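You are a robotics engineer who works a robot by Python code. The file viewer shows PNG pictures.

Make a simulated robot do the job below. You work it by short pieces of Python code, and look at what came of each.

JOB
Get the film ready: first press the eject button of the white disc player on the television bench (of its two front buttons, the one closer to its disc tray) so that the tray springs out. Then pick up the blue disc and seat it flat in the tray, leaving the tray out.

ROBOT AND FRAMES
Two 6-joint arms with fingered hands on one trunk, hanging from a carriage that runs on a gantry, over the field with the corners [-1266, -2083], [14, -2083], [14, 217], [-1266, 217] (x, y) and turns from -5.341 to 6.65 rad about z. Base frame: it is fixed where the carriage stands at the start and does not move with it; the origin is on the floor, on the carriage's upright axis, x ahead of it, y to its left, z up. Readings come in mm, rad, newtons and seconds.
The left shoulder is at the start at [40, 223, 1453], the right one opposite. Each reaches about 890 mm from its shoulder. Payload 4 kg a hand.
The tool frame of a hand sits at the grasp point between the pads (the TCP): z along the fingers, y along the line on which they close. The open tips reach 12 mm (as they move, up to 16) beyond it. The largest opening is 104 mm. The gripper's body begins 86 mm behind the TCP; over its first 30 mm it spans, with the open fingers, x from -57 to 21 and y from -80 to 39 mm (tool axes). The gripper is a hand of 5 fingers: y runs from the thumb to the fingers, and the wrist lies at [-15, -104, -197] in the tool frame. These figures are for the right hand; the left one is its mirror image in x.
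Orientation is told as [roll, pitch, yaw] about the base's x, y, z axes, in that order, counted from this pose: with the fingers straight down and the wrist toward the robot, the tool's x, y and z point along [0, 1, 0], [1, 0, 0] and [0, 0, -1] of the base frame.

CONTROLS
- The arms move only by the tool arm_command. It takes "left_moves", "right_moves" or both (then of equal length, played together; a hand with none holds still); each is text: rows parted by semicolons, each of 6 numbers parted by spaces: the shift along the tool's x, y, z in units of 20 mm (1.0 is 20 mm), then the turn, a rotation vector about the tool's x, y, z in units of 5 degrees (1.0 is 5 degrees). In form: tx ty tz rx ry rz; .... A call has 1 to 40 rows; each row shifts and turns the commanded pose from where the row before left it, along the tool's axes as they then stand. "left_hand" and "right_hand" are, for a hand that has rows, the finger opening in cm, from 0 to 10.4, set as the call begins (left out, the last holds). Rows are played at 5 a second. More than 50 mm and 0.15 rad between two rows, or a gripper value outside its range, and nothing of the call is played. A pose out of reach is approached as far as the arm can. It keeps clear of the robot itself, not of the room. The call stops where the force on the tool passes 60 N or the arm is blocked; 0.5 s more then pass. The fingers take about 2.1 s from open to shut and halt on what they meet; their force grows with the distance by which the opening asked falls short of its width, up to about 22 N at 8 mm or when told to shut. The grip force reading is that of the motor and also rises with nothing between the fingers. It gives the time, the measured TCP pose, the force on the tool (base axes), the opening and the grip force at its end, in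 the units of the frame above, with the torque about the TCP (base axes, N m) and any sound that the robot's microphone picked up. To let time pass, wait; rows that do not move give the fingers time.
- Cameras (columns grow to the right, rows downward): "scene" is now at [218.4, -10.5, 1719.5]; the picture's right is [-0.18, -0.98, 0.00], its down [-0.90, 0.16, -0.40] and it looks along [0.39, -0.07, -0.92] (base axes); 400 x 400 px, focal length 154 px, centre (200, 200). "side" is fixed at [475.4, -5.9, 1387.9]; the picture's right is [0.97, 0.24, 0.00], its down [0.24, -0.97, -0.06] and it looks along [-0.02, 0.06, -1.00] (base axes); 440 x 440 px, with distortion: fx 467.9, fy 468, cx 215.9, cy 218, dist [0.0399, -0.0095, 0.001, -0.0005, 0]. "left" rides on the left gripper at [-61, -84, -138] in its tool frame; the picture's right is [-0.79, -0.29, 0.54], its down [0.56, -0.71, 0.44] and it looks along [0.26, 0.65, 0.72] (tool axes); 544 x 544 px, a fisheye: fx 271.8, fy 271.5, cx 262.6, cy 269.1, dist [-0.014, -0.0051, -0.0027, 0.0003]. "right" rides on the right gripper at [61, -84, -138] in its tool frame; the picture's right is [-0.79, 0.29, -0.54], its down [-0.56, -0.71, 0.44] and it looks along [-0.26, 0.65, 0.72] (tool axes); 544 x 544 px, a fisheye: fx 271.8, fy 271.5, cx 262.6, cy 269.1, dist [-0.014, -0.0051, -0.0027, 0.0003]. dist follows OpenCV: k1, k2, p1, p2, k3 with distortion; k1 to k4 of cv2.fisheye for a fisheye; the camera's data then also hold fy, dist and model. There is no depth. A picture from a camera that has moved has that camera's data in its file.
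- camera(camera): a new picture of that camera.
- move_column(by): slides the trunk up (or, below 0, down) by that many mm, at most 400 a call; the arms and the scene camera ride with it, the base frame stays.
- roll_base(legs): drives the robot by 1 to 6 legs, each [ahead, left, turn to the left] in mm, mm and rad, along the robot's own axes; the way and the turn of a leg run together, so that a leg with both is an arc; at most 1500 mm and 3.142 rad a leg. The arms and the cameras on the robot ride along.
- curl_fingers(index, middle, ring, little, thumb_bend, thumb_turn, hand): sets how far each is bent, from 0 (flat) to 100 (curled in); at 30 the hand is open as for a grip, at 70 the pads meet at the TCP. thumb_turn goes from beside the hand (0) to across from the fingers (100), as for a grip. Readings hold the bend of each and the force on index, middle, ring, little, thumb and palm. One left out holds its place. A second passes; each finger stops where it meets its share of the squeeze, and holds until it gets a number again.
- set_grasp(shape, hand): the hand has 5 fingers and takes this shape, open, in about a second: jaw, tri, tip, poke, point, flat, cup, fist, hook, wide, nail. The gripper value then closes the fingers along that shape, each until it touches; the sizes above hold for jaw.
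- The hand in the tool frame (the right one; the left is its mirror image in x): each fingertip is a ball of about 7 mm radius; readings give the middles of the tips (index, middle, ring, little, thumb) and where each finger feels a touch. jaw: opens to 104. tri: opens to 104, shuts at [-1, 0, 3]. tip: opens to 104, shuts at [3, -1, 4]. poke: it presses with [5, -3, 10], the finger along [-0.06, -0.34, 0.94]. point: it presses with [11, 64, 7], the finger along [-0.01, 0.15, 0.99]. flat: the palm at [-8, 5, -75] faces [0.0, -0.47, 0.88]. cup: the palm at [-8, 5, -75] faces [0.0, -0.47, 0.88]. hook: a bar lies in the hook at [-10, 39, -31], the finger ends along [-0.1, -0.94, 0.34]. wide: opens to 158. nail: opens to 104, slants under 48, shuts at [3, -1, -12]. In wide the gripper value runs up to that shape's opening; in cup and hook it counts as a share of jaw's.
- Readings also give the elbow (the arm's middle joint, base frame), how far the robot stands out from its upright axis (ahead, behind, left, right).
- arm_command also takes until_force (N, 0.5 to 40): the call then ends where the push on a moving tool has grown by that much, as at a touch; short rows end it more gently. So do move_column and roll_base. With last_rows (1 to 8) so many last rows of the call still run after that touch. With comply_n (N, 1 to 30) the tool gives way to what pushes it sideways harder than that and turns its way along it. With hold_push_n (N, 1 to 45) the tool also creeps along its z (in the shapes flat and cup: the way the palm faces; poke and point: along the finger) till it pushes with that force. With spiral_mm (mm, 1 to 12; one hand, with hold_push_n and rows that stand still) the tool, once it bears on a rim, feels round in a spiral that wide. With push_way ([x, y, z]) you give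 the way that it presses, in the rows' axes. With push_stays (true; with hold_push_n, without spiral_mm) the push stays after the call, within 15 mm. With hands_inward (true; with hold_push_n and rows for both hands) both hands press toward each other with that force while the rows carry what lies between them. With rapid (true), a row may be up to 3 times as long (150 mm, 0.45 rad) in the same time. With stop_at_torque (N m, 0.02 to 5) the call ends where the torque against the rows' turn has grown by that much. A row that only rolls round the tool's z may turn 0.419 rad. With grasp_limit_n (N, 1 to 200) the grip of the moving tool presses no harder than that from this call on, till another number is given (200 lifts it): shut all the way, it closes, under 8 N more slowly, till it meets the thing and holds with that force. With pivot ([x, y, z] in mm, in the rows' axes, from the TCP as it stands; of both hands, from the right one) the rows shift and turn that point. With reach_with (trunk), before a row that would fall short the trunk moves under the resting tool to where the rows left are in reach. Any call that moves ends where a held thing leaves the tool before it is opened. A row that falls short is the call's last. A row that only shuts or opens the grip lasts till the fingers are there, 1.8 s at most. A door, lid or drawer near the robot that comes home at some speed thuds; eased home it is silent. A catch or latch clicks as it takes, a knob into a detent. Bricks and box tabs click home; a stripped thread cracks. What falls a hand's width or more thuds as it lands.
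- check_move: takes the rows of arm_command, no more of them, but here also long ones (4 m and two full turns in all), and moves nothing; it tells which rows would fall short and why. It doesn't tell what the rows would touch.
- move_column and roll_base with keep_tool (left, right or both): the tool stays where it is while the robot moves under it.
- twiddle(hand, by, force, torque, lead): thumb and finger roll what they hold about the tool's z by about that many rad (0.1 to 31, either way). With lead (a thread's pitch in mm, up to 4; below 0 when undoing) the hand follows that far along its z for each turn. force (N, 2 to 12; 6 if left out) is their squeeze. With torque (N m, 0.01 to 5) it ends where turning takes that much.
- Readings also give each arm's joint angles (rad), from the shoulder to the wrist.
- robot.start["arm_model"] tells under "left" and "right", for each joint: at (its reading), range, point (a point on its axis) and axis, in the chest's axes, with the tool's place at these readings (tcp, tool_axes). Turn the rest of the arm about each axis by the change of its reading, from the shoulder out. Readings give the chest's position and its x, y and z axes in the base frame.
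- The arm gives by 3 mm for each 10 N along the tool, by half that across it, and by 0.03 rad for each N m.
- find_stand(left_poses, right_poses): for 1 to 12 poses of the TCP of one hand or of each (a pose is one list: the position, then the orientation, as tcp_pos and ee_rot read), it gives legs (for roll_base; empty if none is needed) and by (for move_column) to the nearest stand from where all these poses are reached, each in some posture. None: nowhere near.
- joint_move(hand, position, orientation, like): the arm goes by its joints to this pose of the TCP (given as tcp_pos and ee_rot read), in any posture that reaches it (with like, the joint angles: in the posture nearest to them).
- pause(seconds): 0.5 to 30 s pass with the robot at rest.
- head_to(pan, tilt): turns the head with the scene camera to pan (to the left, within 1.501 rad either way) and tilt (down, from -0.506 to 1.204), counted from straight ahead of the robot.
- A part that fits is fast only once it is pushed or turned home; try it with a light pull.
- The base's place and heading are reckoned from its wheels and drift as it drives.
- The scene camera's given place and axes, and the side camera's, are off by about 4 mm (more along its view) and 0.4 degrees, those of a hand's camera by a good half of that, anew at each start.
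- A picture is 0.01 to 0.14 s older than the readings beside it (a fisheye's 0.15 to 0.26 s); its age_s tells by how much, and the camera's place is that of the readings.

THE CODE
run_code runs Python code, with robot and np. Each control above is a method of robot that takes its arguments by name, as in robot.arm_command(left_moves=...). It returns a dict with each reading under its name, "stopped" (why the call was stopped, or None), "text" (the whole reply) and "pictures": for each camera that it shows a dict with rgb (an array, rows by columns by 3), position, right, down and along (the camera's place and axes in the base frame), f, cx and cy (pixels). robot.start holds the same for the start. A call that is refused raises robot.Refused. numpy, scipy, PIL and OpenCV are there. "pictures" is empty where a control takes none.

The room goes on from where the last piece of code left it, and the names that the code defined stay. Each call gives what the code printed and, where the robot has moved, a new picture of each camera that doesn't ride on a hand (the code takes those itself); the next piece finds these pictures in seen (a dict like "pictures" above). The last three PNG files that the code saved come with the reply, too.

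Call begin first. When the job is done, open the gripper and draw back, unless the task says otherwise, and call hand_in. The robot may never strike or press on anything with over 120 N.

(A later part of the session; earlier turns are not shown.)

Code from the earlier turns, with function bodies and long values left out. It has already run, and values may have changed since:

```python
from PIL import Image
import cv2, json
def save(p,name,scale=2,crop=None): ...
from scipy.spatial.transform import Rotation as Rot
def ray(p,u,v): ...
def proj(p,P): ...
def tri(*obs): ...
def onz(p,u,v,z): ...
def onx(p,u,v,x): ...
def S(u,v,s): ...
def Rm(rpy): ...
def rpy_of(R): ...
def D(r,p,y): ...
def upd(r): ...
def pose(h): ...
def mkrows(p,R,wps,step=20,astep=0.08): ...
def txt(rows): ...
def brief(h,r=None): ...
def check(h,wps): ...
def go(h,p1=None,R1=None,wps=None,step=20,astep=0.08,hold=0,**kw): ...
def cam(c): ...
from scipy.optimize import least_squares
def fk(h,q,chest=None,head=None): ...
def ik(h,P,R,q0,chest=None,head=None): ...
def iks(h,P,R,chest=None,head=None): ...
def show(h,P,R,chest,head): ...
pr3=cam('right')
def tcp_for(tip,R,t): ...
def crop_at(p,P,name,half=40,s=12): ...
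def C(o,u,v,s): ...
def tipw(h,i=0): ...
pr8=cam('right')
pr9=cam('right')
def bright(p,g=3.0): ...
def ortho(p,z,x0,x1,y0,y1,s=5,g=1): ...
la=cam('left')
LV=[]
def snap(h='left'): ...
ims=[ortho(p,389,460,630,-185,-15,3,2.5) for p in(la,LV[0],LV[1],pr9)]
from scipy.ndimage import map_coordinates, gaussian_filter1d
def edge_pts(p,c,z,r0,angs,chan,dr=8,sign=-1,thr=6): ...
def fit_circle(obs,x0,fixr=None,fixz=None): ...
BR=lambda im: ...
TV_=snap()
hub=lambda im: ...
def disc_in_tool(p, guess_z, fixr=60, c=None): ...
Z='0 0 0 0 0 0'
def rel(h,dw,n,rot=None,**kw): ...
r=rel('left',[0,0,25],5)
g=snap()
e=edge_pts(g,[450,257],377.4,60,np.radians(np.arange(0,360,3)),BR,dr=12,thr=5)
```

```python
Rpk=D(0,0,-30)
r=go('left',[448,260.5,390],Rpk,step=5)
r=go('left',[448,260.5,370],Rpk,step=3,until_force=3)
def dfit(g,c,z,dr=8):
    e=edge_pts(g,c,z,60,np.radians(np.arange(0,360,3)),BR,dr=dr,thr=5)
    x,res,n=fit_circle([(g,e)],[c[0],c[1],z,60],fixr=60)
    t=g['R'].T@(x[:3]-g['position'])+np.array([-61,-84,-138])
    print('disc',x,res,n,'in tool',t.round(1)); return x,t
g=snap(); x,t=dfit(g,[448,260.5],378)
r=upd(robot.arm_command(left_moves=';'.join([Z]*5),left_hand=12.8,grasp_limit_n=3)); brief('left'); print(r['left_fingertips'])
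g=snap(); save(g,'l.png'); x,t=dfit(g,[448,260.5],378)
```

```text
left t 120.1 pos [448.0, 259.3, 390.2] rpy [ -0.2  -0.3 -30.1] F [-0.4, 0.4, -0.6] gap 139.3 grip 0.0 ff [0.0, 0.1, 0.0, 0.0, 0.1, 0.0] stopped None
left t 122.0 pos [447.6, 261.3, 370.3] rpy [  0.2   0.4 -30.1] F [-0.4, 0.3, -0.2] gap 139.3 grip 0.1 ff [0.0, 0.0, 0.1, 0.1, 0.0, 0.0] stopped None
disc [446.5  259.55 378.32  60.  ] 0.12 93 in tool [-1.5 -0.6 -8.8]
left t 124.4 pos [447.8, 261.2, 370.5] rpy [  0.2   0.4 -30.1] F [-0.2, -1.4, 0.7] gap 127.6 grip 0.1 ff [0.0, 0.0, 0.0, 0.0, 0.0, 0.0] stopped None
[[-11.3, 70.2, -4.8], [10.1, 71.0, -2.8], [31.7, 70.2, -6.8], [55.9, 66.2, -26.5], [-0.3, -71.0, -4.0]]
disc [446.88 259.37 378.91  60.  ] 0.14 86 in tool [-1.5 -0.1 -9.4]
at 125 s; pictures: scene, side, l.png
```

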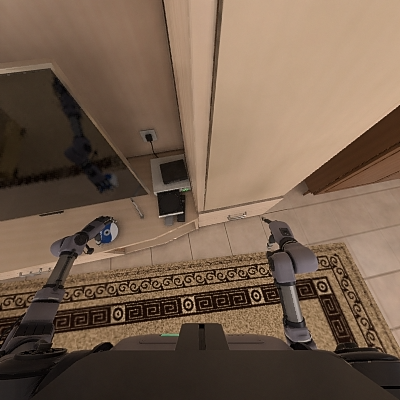

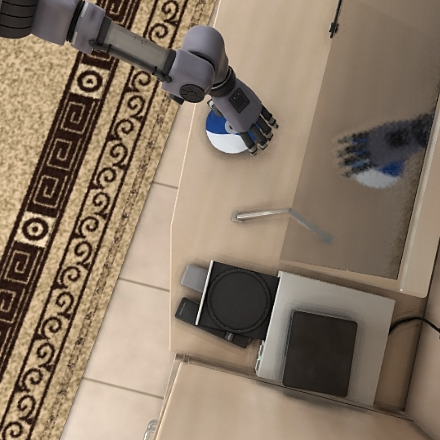

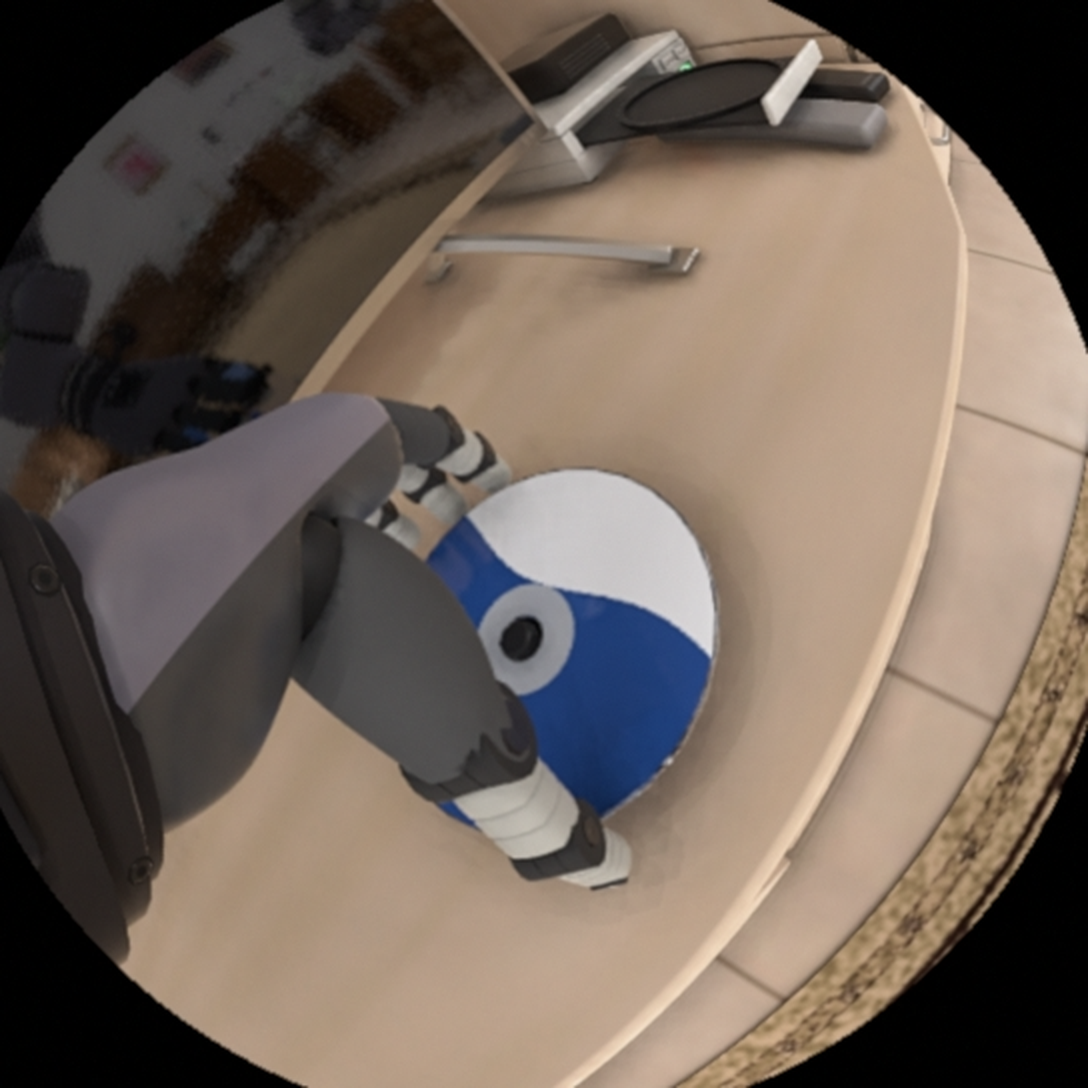

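```python
r=upd(robot.arm_command(left_moves=';'.join([Z]*6),left_hand=11.0,grasp_limit_n=3)); brief('left'); print(r['left_fingertips'],r['left_bend'])
r=rel('left',[0,0,12],8); print(r['left_fingertips'])
g=snap(); save(g,'l.png'); brief('left'); x,t=dfit(g,[447,260,],g['tcp'][2]+8)
```

```text
left t 126.9 pos [447.8, 261.3, 370.6] rpy [  0.2   0.4 -30.1] F [0.6, -0.2, 0.4] gap 117.6 grip 3.1 ff [3.0, 0.1, 0.0, 0.0, 3.1, 0.0] stopped None
   >> left_touch: [[-12.1, 58.1, -8.3], -, -, -, [0.6, -60.2, -7.6]]
[[-12.5, 65.3, -1.2], [9.9, 64.4, 0.6], [30.8, 59.4, -0.8], [55.2, 54.8, -17.4], [0.1, -66.2, -1.5]] [28.0, 28.0, 30.0, 30.0, 10.0, 97.0]
left t 129.0 pos [447.0, 261.0, 381.2] rpy [  0.3   0.4 -30.1] F [0.9, 0.1, 0.8] gap 117.5 grip 3.3 ff [3.4, 0.1, 0.1, 0.0, 3.3, 0.0] stopped None
   >> left_touch: [[-12.3, 57.2, -7.5], -, -, -, [-0.5, -60.0, -5.9]]
[[-11.3, 64.8, -1.0], [9.9, 64.4, 0.6], [30.8, 59.4, -0.8], [55.2, 54.8, -17.4], [0.1, -66.2, -1.5]]
left t 129.5 pos [447.0, 261.1, 381.2] rpy [  0.2   0.4 -30.1] F [0.4, 0.4, 0.4] gap 117.5 grip 2.8 ff [3.4, 0.1, 0.1, 0.0, 3.4, 0.0] stopped None
   >> left_touch: [[-12.2, 58.3, -6.5], -, -, -, [0.3, -59.8, -5.8]]
disc [448.36 261.11 392.43  60.  ] 0.27 83 in tool [ -0.9   0.9 -11.1]
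at 129 s; pictures: scene, side, l.png
```

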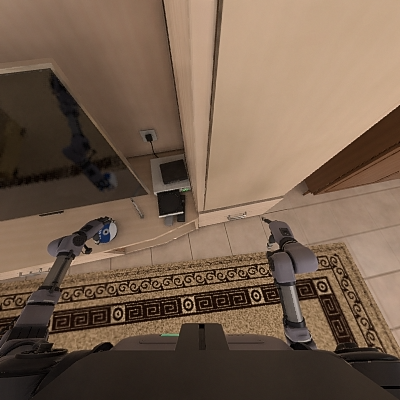

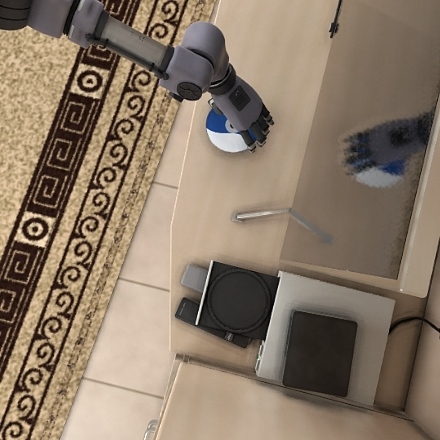

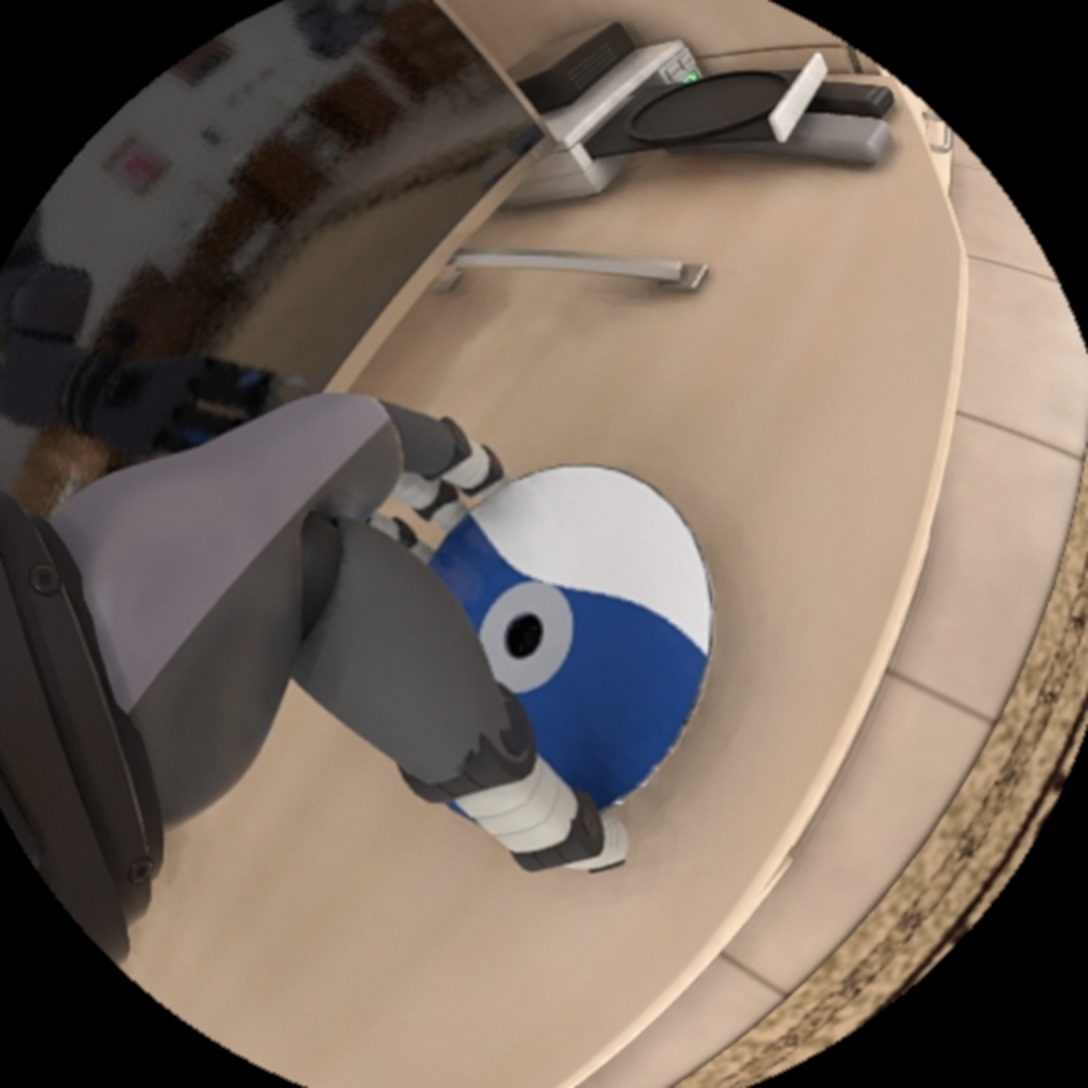

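```python
def toolcam(g):
    q=dict(g); R=g['R']; F=np.diag([1,-1,-1.])
    q['position']=F@np.array([-61,-84,-138.])
    q['right']=F@(R.T@np.array(g['right'])); q['down']=F@(R.T@np.array(g['down'])); q['along']=F@(R.T@np.array(g['along']))
    return q
def fit5(p,c,z,dr=8):
    e=edge_pts(p,c,z,60,np.radians(np.arange(0,360,3)),BR,dr=dr,thr=5)
    eh=edge_pts(p,c,z,18,np.radians(np.arange(0,360,6)),hub,dr=5,thr=8)
    rr=[ray(p,u,v) for u,v in np.vstack([e,eh])]; O=np.array([o for o,d in rr]); Dd=np.array([d for o,d in rr])
    rad=np.r_[np.full(len(e),60.),np.full(len(eh),17.9)]
    def f(x):
        n=np.array([-x[3],-x[4],1]); n/=np.linalg.norm(n); t=((x[:3]-O)@n)/(Dd@n)
        return np.linalg.norm(O+Dd*t[:,None]-x[:3],axis=1)-rad
    s=least_squares(f,[c[0],c[1],z,0,0],loss='cauchy',f_scale=0.3)
    return s.x[:3].round(2),np.degrees(s.x[3:]).round(2),round(float(np.median(np.abs(s.fun))),2)
print('flat ref',fit5(toolcam(TV_),[0,0],-11))
print('now',fit5(toolcam(g),[0,0],9))
upd(robot.pause(seconds=3)); g=snap(); brief('left'); print('later',fit5(toolcam(g),[0,0],9))
```

```text
flat ref (array([ -1.88,   0.47, -11.49]), array([ 0.22, -0.17]), 0.11)
now (array([-1.08, -2.03,  8.01]), array([-2.48, -0.68]), 0.16)
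left t 133.0 pos [447.1, 261.1, 381.2] rpy [  0.2   0.4 -30.1] F [0.3, -1.0, -1.1] gap 117.5 grip 2.8 ff [3.4, 0.1, 0.1, 0.1, 3.4, 0.0] stopped None
   >> left_touch: [[-11.9, 57.7, -7.3], -, -, -, [-1.0, -61.1, -5.8]]
later (array([-1.11, -2.01,  8.06]), array([-2.56, -0.63]), 0.15)
at 133 s; pictures: scene, side
```

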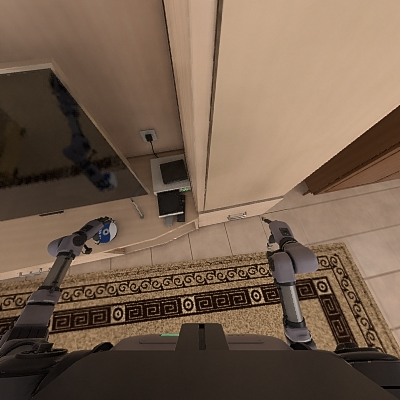

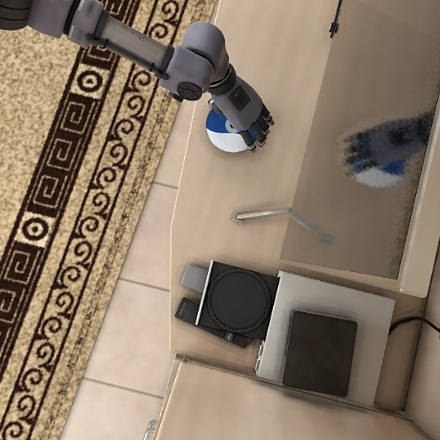

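```python
w=[([447,255,400],D(0,0,-30)),([447,235,435],D(0,0,-32)),([470,40,440],D(0,0,-55)),([520,-90,435],D(0,0,-70)),([543,-103,425],D(0,0,-72))]
t=check('left',w); print(t)
if t.startswith('every'):
    r=go('left',wps=w[:3],step=10,astep=0.04)
    if not r['stopped']:
        g=snap(); print(fit5(toolcam(g),[0,0],9))
        r=go('left',wps=w[3:],step=8,astep=0.04)
    g=snap(); save(g,'l.png'); brief('left')
```

```text
every row is in reach
left fingertips at the last pose, as now bent (base frame): [[553.0, -167.0, 428.0], [574.0, -160.0, 426.0], [593.0, -149.0, 427.0], [614.0, -137.0, 445.0], [524.0, -40.0, 428.0]]
left t 138.8 pos [472.2, 40.1, 440.9] rpy [ -0.1  -0.1 -54.7] F [-0.2, 0.8, -0.3] gap 117.5 grip 3.3 ff [3.3, 0.1, 0.0, 0.0, 3.3, 0.0] stopped None
   >> left_touch: [[-12.3, 57.9, -6.9], -, -, -, [0.5, -60.6, -5.5]]
(array([-1.43, -2.2 ,  6.81]), array([-3.86, -0.51]), 0.15)
left t 144.1 pos [541.8, -102.4, 425.9] rpy [ -0.1   0.  -72.2] F [0.7, -0.4, -0.8] gap 117.5 grip 2.7 ff [3.3, 0.1, 0.0, 0.1, 3.3, 0.0] stopped None
   >> left_touch: [[-11.3, 57.5, -6.7], -, -, -, [0.1, -60.1, -5.4]]
left t 144.6 pos [542.1, -102.5, 425.6] rpy [ -0.1  -0.1 -72.2] F [0.2, -0.2, 0.0] gap 117.5 grip 3.2 ff [3.3, 0.0, 0.0, 0.0, 3.3, 0.0] stopped None
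   >> left_touch: [[-12.5, 58.5, -7.0], -, -, -, [0.2, -59.5, -6.3]]
at 145 s; pictures: scene, side, l.png
```

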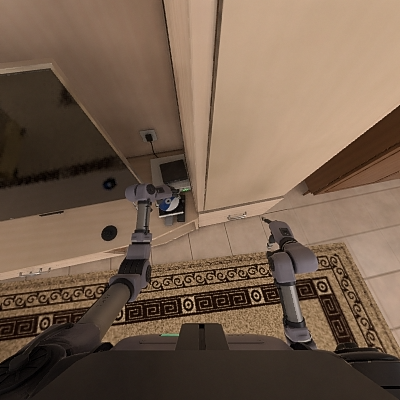

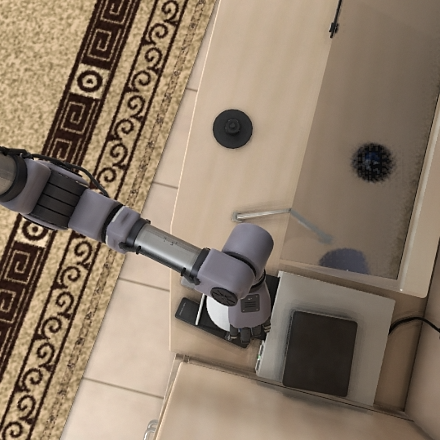

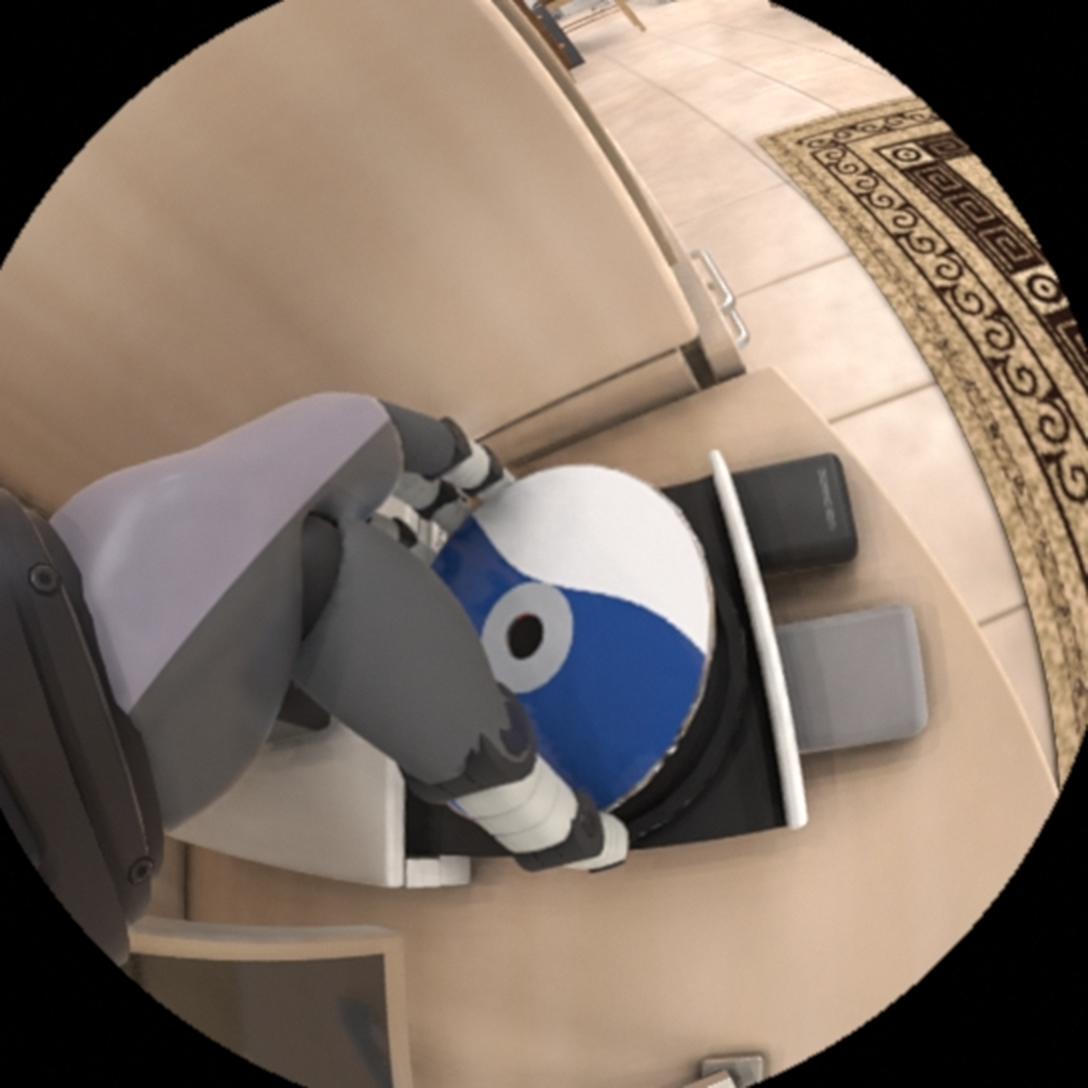

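```python
r=go('left',[542.5,-103,400.5],D(0,0,-70),step=3,until_force=3)
g=snap(); save(g,'l.png'); brief('left')
ref=LV[-1]
gray=lambda im: im.mean(-1)
def ring_fit(p,z,c,angs,r0=61.5,sign=1,thr=0.8,dr=3):
    e=edge_pts(p,c,z,r0,np.radians(angs),gray,dr=dr,sign=sign,thr=thr); return fit_circle([(p,e)],[c[0],c[1],z,r0],fixz=z),e
for p in LV+[la]:
    print('inner',ring_fit(p,388,[544,-103],np.r_[np.arange(125,270,3)] if p is ref else np.arange(115,310,3))[0],p['tcp'])
print('pr9',ring_fit(pr9,388,[544,-102],np.arange(0,360,3))[0])
ims=[ortho(p,388,455,625,-190,-20,3,2.5) for p in(ref,g)]+[ortho(p,399.5,455,625,-190,-20,3,1) for p in(ref,g)]
Image.fromarray(np.vstack([np.hstack(ims[:2]),np.hstack(ims[2:])])).save('c.png')
```

```text
left t 146.9 pos [541.4, -102.8, 401.1] rpy [  0.2  -0.1 -70.2] F [0.4, -0.4, 0.6] gap 117.5 grip 2.9 ff [3.3, 0.0, 0.1, 0.0, 3.3, 0.0] stopped None
   >> left_touch: [[-11.5, 58.3, -7.5], -, -, -, [0.1, -60.2, -6.1]]
left t 147.4 pos [541.7, -102.8, 401.3] rpy [  0.2  -0.1 -70.2] F [0.6, -0.8, -0.5] gap 117.5 grip 3.6 ff [3.3, 0.1, 0.0, 0.1, 3.3, 0.0] stopped None
   >> left_touch: [[-11.8, 57.8, -7.3], -, -, -, [0.6, -59.6, -5.9]]
inner (array([ 546.56, -104.22,  387.96,   61.62]), 0.17, 62) [ 543.9 -101.9  443.8]
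inner (array([550.58, -99.12, 388.  ,  67.06]), 0.4, 43) [ 543.3 -101.5  410.8]
inner (array([549.2 , -99.79, 387.96,  65.5 ]), 0.5, 39) [ 541.9 -102.6  396.3]
Traceback (most recent call last):
  File "code39", line 9, in <module>
    print('inner',ring_fit(p,388,[544,-103],np.r_[np.arange(125,270,3)] if p is ref else np.arange(115,310,3))[0],p['tcp'])
                                                                                                                  ~^^^^^^^
KeyError: 'tcp'
at 147 s; pictures: scene, side, l.png
```

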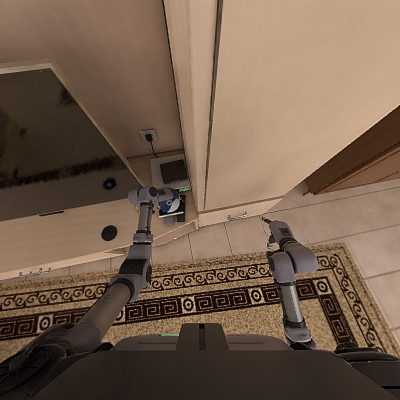

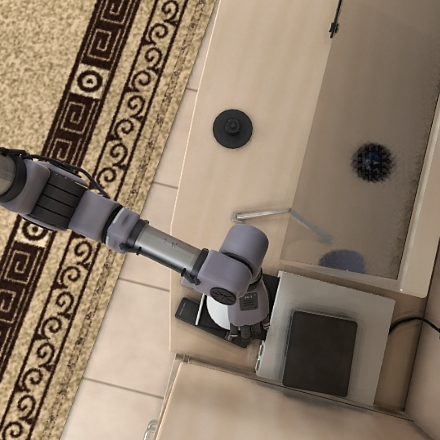

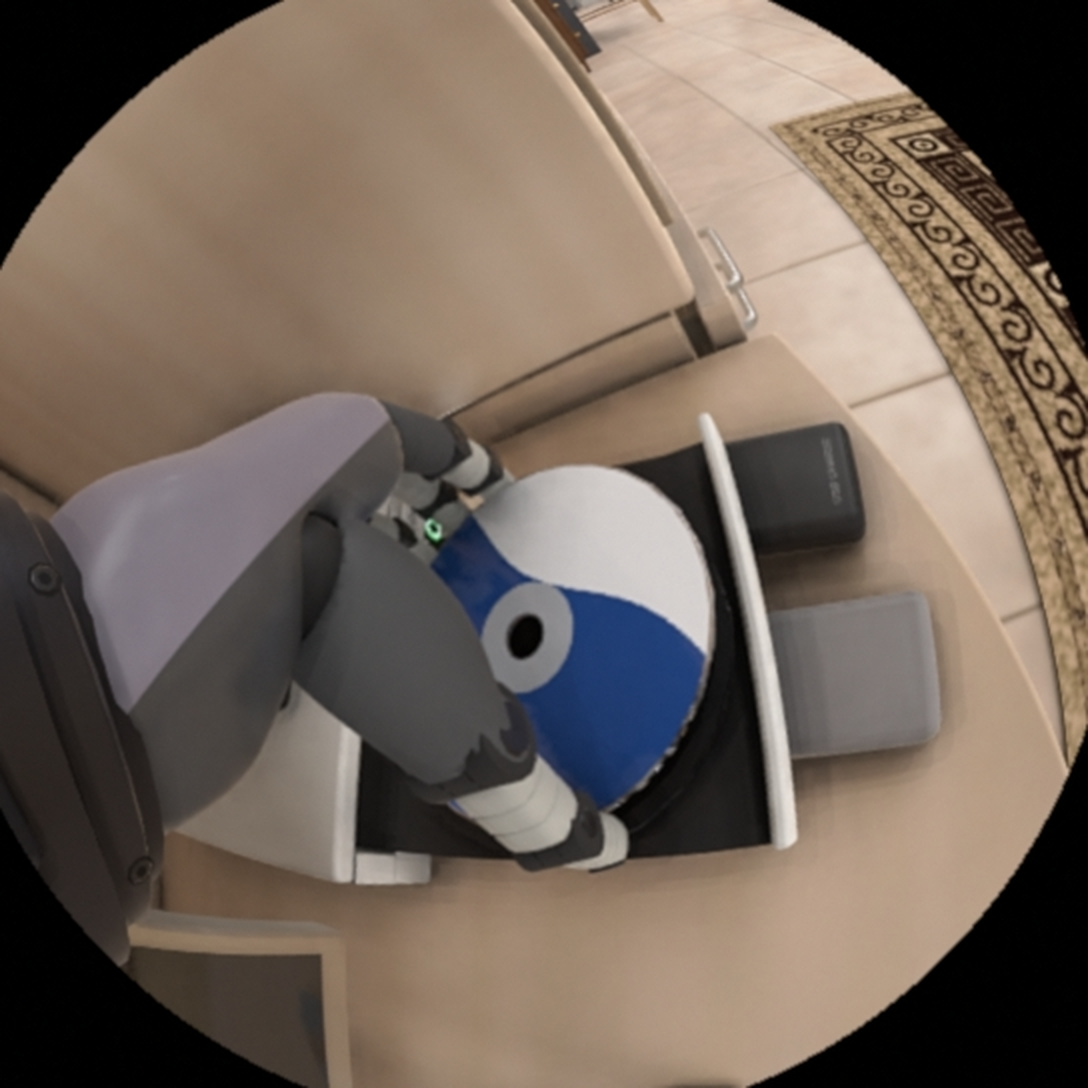

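```python
def ring_fit2(p,z,c,angs,r0=61.5,dr=2.5):
    e=edge_pts(p,c,z,r0,np.radians(angs),gray,dr=dr,sign=1,thr=0.8); return fit_circle([(p,e)],[c[0],c[1],z,r0],fixz=z,fixr=r0)
print('pr9',ring_fit(pr9,388,[544,-102],np.arange(0,360,3))[0], 'pr8',ring_fit(pr8,388,[544,-102],np.arange(60,300,3))[0])
for p in LV+[la]: print(ring_fit2(p,388,[545.5,-103.5],np.r_[np.arange(125,275,3)] if p is ref else np.arange(115,310,3)))
def ov(p,z,c,rs,gain=2.5,s=6,box=(465,625,-185,-25)):
    im=ortho(p,z,*box,s,gain).copy()
    for r_ in rs:
        for a in np.radians(np.arange(0,360,6)):
            cv2.circle(im,(int(round((box[3]-(c[1]+r_*np.sin(a)))*s)),int(round((box[1]-(c[0]+r_*np.cos(a)))*s))),1,(255,0,0),-1)
    return im
Image.fromarray(ov(ref,388,[545,-103.5],[61.5,66.5])).save('a.png')
Image.fromarray(ov(g,388,[545,-103.5],[61.5,66.5])).save('b.png')
Image.fromarray(ov(pr9,388,[544,-102.5],[61.5,66.5])).save('c.png')
# disc pose from the rim against any background
def fit5b(p,c,z):
    im=np.asarray(p['rgb']).astype(float)
    chan=lambda im: im[...,2]
    e=edge_pts(p,c,z,60,np.radians(np.r_[np.arange(95,262,3)]),chan,dr=6,thr=8)
    return e
print(fit5(toolcam(g),[0,0],7))
```

```text
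pr9 (array([ 546.62, -102.61,  388.66,   61.36]), 0.24, 112) pr8 (array([ 546.41, -103.93,  388.  ,   61.69]), 0.19, 77)
(array([ 546.95, -104.57,  388.  ,   61.5 ]), 0.1, 65)
(array([ 547.68, -104.31,  388.  ,   61.5 ]), 0.22, 56)
(array([ 547.66, -103.47,  388.  ,   61.5 ]), 0.31, 28)
(array([ 546.93, -104.59,  388.  ,   61.5 ]), 0.12, 65)
(array([-1.  , -2.33,  6.22]), array([-4.1 , -0.77]), 0.14)
at 147 s; pictures: a.png, b.png, c.png
```

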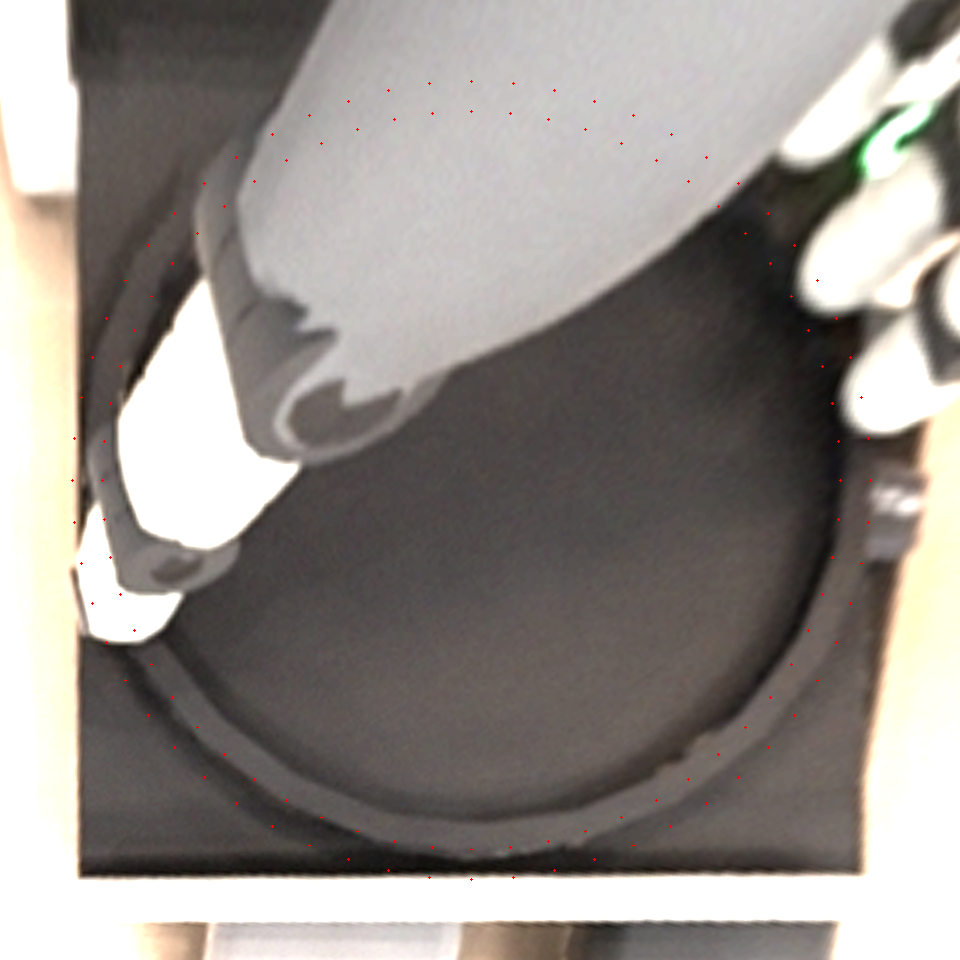

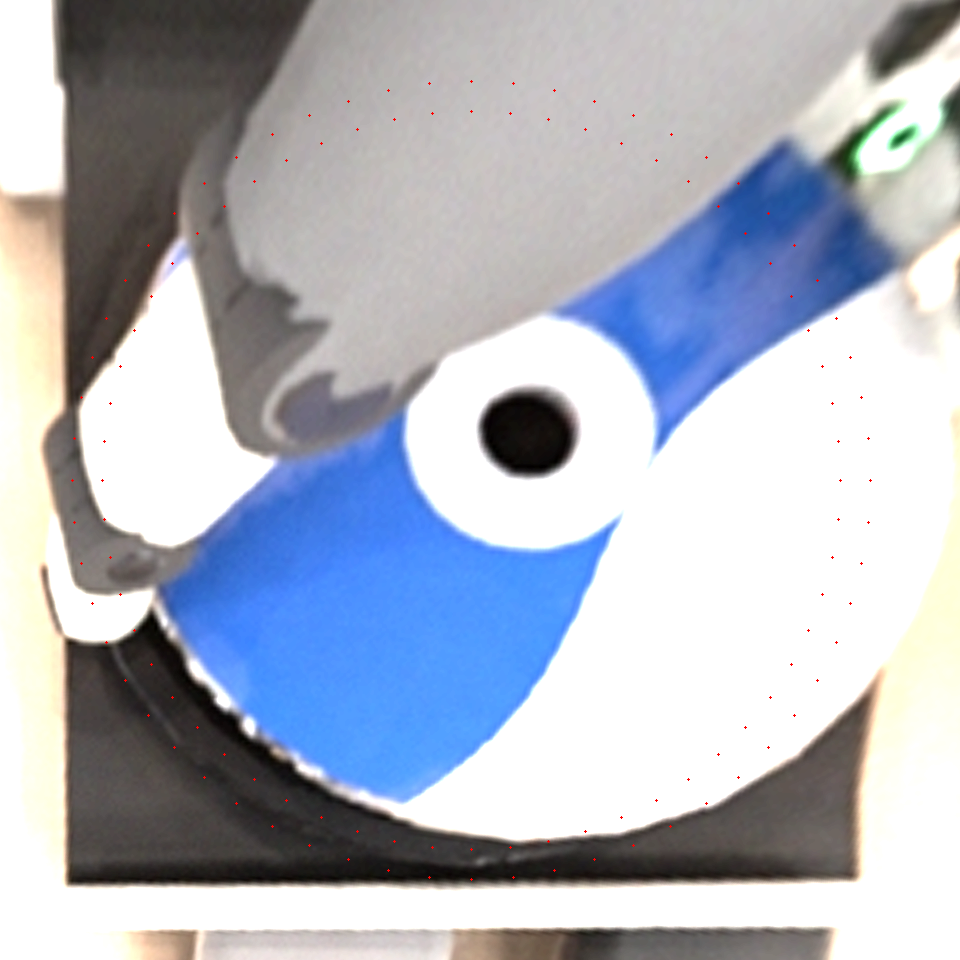

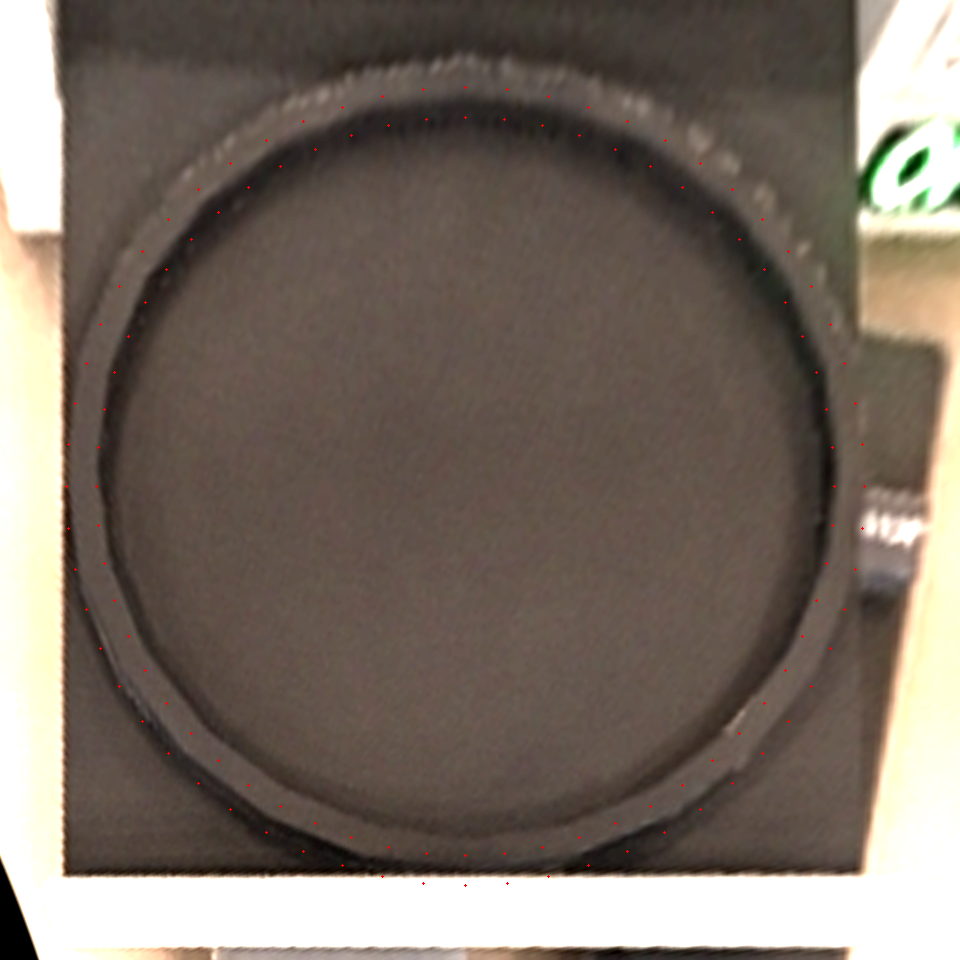

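```python
def tray_center(p):
    im=ortho(p,385,465,625,-185,-25,6,1).astype(float).mean(-1)
    def edge(prof,lo,hi,sg):
        gr=sg*gaussian_filter1d(prof,3,order=1); return lo+np.argmax(gr[lo:hi])
    L=edge(im[720:830].mean(0),20,130,-1); Rr=edge(im[780:840].mean(0),820,930,1)
    im2=ortho(p,399.5,465,625,-185,-25,6,1).astype(float).mean(-1)
    B=edge(im2[:,120:300].mean(1),840,940,1)
    return -25-L/6,-25-Rr/6,-25-(L+Rr)/12,625-B/6
print('g',tray_center(g),'ref',tray_center(ref),'pr9',tray_center(pr9),'LV0',tray_center(LV[0]),'la',tray_center(la))
print('disc world',fit5(g,[541.5,-105],407.5))
p,R=pose('left'); Rn=R@Rot.from_rotvec([0,np.radians(3),0]).as_matrix(); print('tool x axis after',Rn[:,0])
r=rel('left',[6,1.2,-1],6,rot=Rn,until_force=3)
g=snap(); save(g,'l.png'); print('tray',tray_center(g)); print('disc world',fit5(g,[547.5,-104],406.5))
Image.fromarray(ov(g,388,[548,-104],[61.35,66.8])).save('b.png')
```

```text
g (np.float64(-35.666666666666664), np.float64(-170.66666666666666), np.float64(-103.16666666666667), np.float64(475.66666666666663)) ref (np.float64(-37.666666666666664), np.float64(-171.5), np.float64(-104.58333333333333), np.float64(477.0)) pr9 (np.float64(-34.833333333333336), np.float64(-172.5), np.float64(-103.66666666666667), np.float64(473.66666666666663)) LV0 (np.float64(-37.5), np.float64(-174.16666666666666), np.float64(-105.83333333333333), np.float64(474.5)) la (np.float64(-37.166666666666664), np.float64(-176.33333333333334), np.float64(-106.75), np.float64(474.33333333333337))
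disc world (array([ 541.68, -104.78,  405.75]), array([-3.32, -2.17]), 0.14)
tool x axis after [0.93961189 0.33757434 0.05632993]
left t 148.9 pos [547.2, -102.9, 399.0] rpy [  3.   -0.3 -70.2] F [0.7, 0.2, 0.1] gap 117.5 grip 3.2 ff [3.3, 0.1, 0.0, 0.0, 3.3, 0.0] stopped None
   >> left_touch: [[-12.1, 57.4, -6.3], -, -, -, [0.0, -59.9, -5.7]]
tray (np.float64(-35.833333333333336), np.float64(-171.0), np.float64(-103.41666666666667), np.float64(474.83333333333337))
disc world (array([ 546.41, -104.06,  404.8 ]), array([-0.38, -1.46]), 0.18)
at 149 s; pictures: scene, side, l.png, b.png
```

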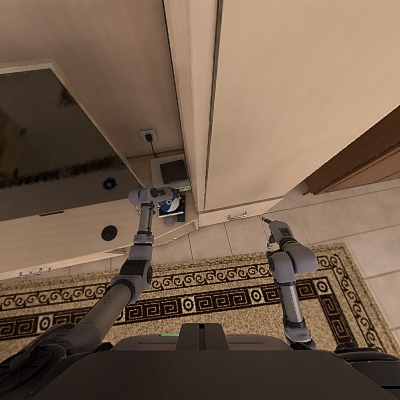

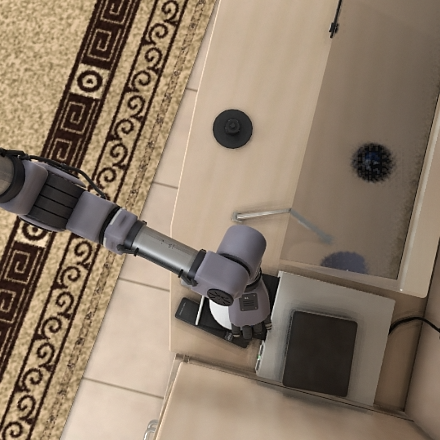

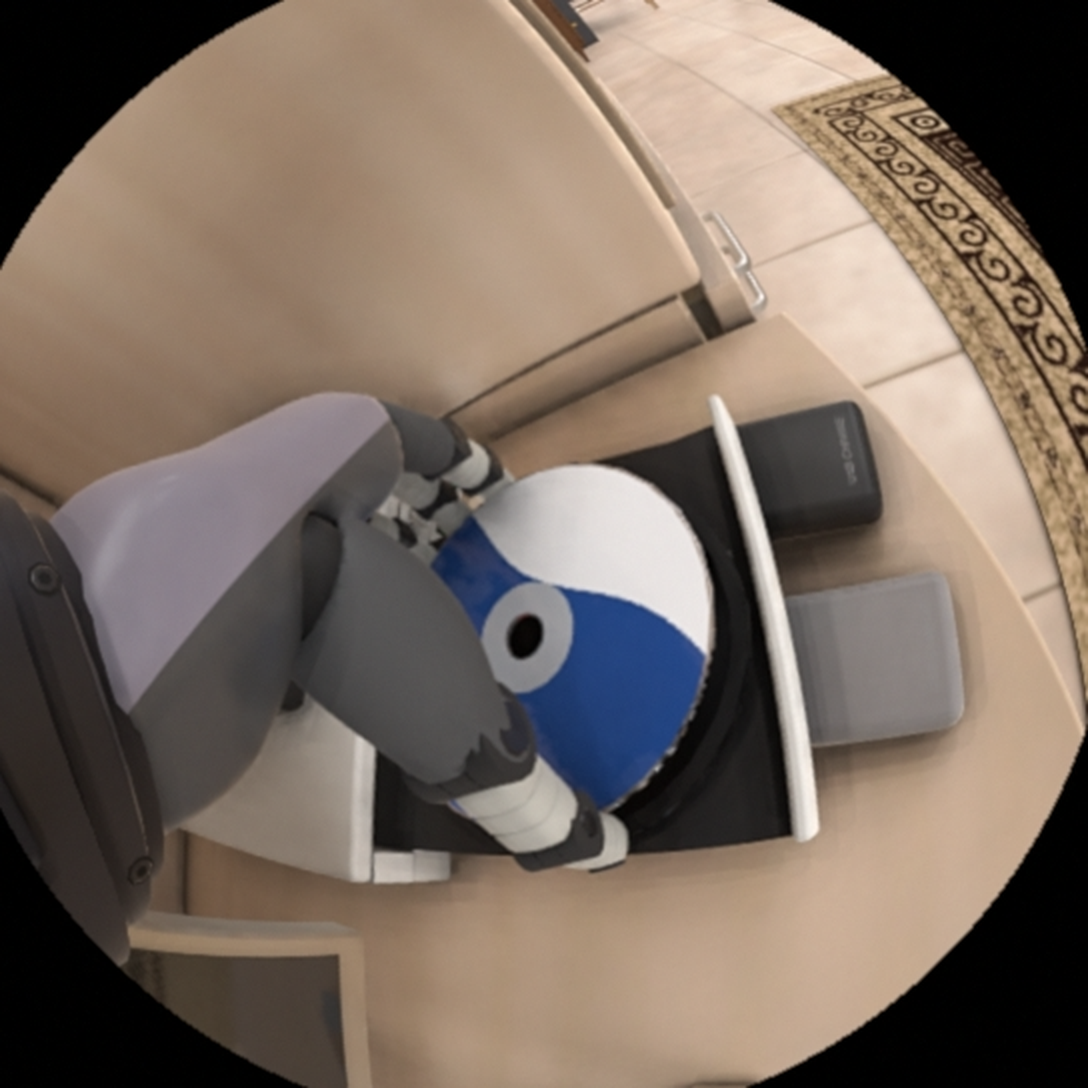

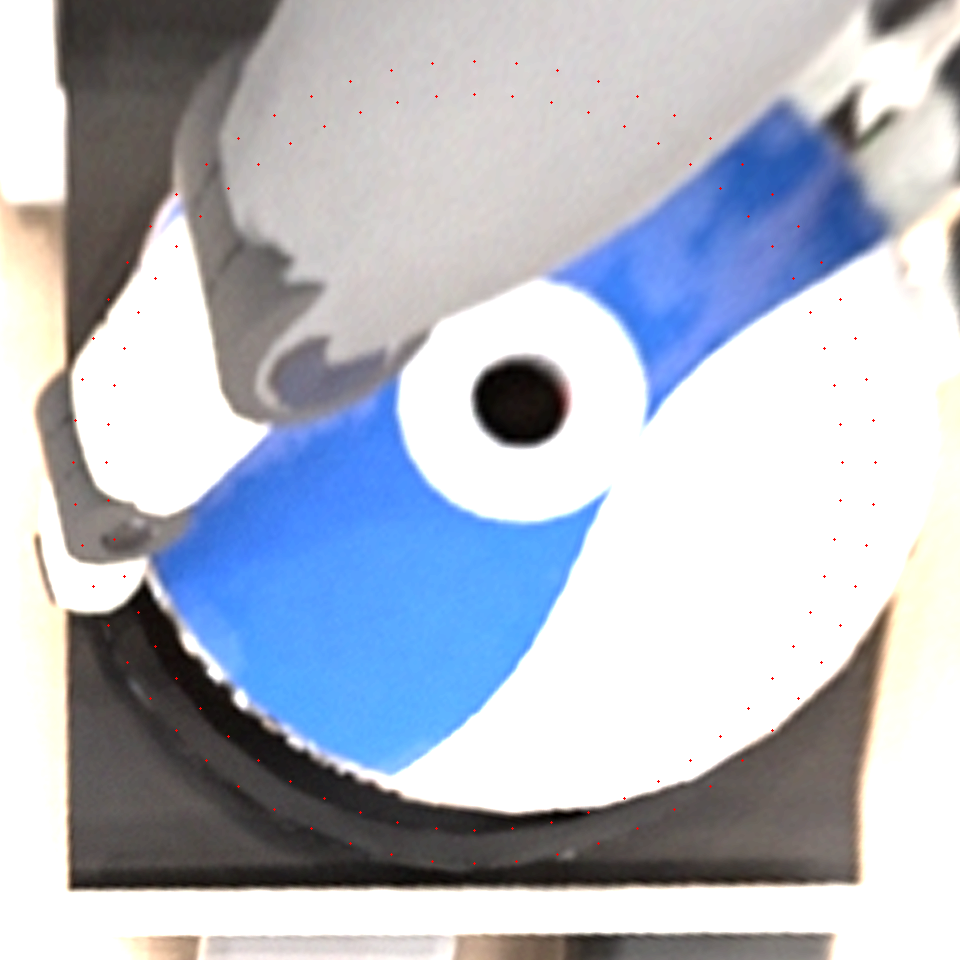

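```python
r=rel('left',[0.9,0.6,-1],2)
r=rel('left',[0,0,-5],10,until_force=1.8); print(r['text'][-300:])
g=snap(); brief('left'); print('tray',np.round(tray_center(g),1)); print('disc world',fit5(g,[547.5,-104],g['tcp'][2]+6))
Image.fromarray(ov(g,388,[547.5,-103.5],[61.35,66.8])).save('b.png')
```

```text
left t 150.0 pos [549.7, -100.8, 397.4] rpy [  3.   -0.2 -70.2] F [0.0, -0.3, -0.1] gap 117.5 grip 2.7 ff [3.4, 0.1, 0.2, 0.0, 3.3, 0.0] stopped None
   >> left_touch: [[-12.2, 57.7, -7.1], -, -, -, [0.1, -60.4, -6.1]]
left t 151.9 pos [549.8, -101.2, 393.4] rpy [  3.   -0.3 -70.2] F [0.3, 0.0, -0.1] gap 117.5 grip 3.0 ff [3.3, 0.4, 0.0, 0.1, 3.3, 0.0] stopped stopped in row 7 (left hand): the force on the tool changed by as much as was asked; the commanded pose now lies on the row's line, as far along as the tool got
   >> left_touch: [[-11.4, 57.9, -6.6], [5.5, 65.7, 8.9], -, -, [0.3, -60.0, -5.5]]
position: [-5.7, -175.8, 971.8]
chest axes: [[0.9803, -0.1973, 0.0], [0.1973, 0.9803, 0.0], [0.0, 0.0, 1.0]]
head pan, tilt: [0.002, 1.201]
stopped in row 7 (left hand): the force on the tool changed by as much as was asked; the commanded pose now lies on the row's line, as far along as the tool got
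left t 152.4 pos [549.9, -101.2, 393.4] rpy [  3.   -0.3 -70.2] F [-0.3, -0.1, 1.0] gap 117.5 grip 3.3 ff [3.2, 0.4, 0.0, 0.0, 3.3, 0.1] stopped None
   >> left_touch: [[-12.7, 57.6, -6.8], [6.2, 65.9, 8.2], -, -, [0.4, -60.4, -5.8]]
tray [ -38. -172. -105.  476.]
disc world (array([ 548.27, -105.47,  400.26]), array([-3.51, -4.35]), 0.31)
at 152 s; pictures: scene, side, b.png
```

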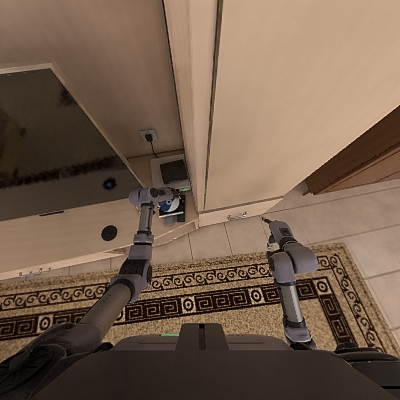

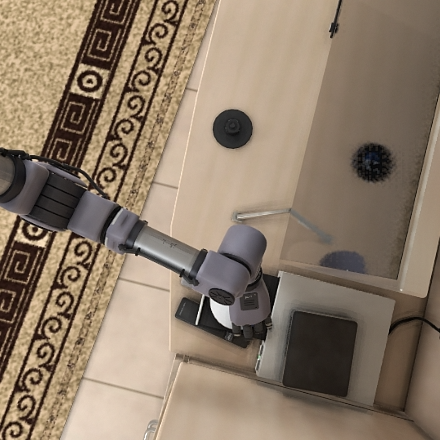

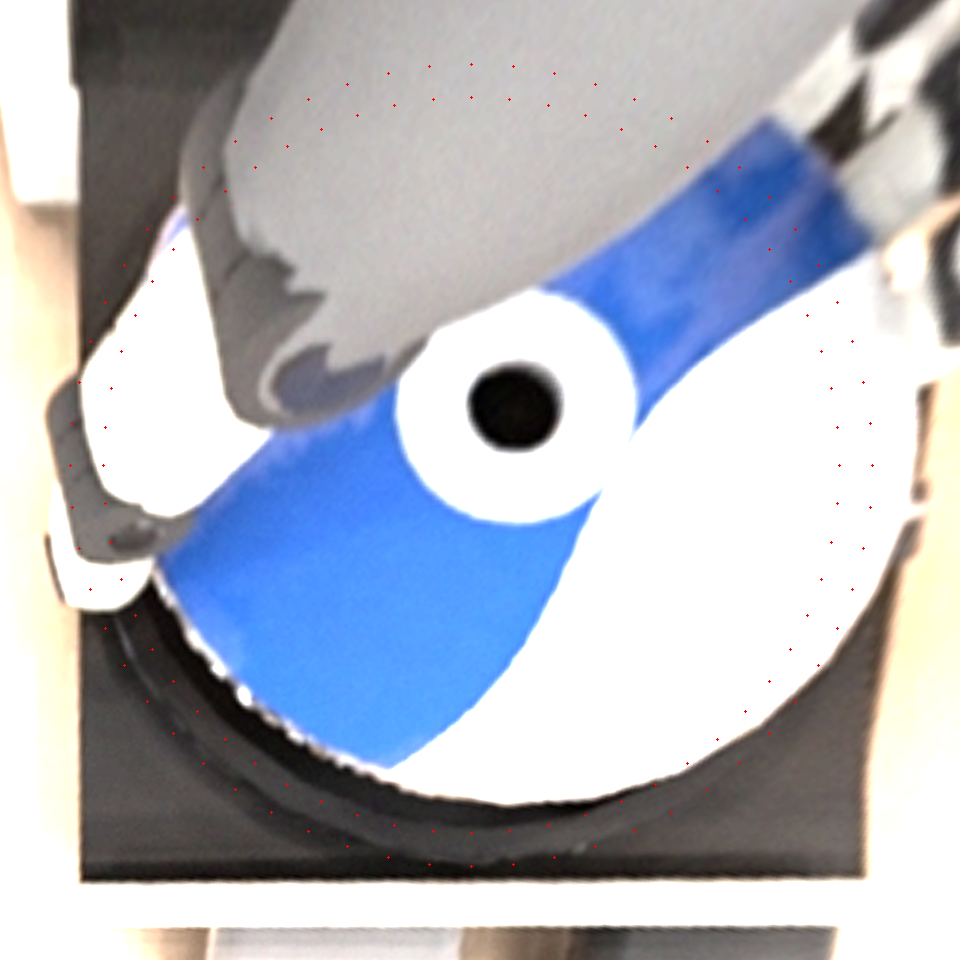

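```python
r=upd(robot.arm_command(left_moves=';'.join([Z]*6),left_hand=12.5)); brief('left'); print(r['left_fingertips'])
g=snap(); save(g,'l.png'); brief('left')
Image.fromarray(ov(g,386,[548.5,-105],[61.35,66.8],gain=1.6)).save('b.png')
```

```text
left t 154.4 pos [549.9, -101.3, 393.3] rpy [  3.   -0.3 -70.2] F [-0.7, 0.3, -0.2] gap 124.8 grip 0.0 ff [0.0, 0.1, 0.0, 0.1, 0.0, 0.1] stopped None
[[-11.7, 69.4, -3.7], [10.1, 69.7, -1.8], [31.5, 69.1, -6.0], [55.2, 58.3, -20.6], [0.5, -69.1, -3.9]]
left t 154.9 pos [549.9, -101.2, 393.3] rpy [  3.   -0.3 -70.2] F [-0.6, -0.7, 0.5] gap 124.8 grip 0.1 ff [0.0, 0.0, 0.0, 0.0, 0.0, 0.0] stopped None
at 155 s; pictures: scene, side, l.png, b.png
```

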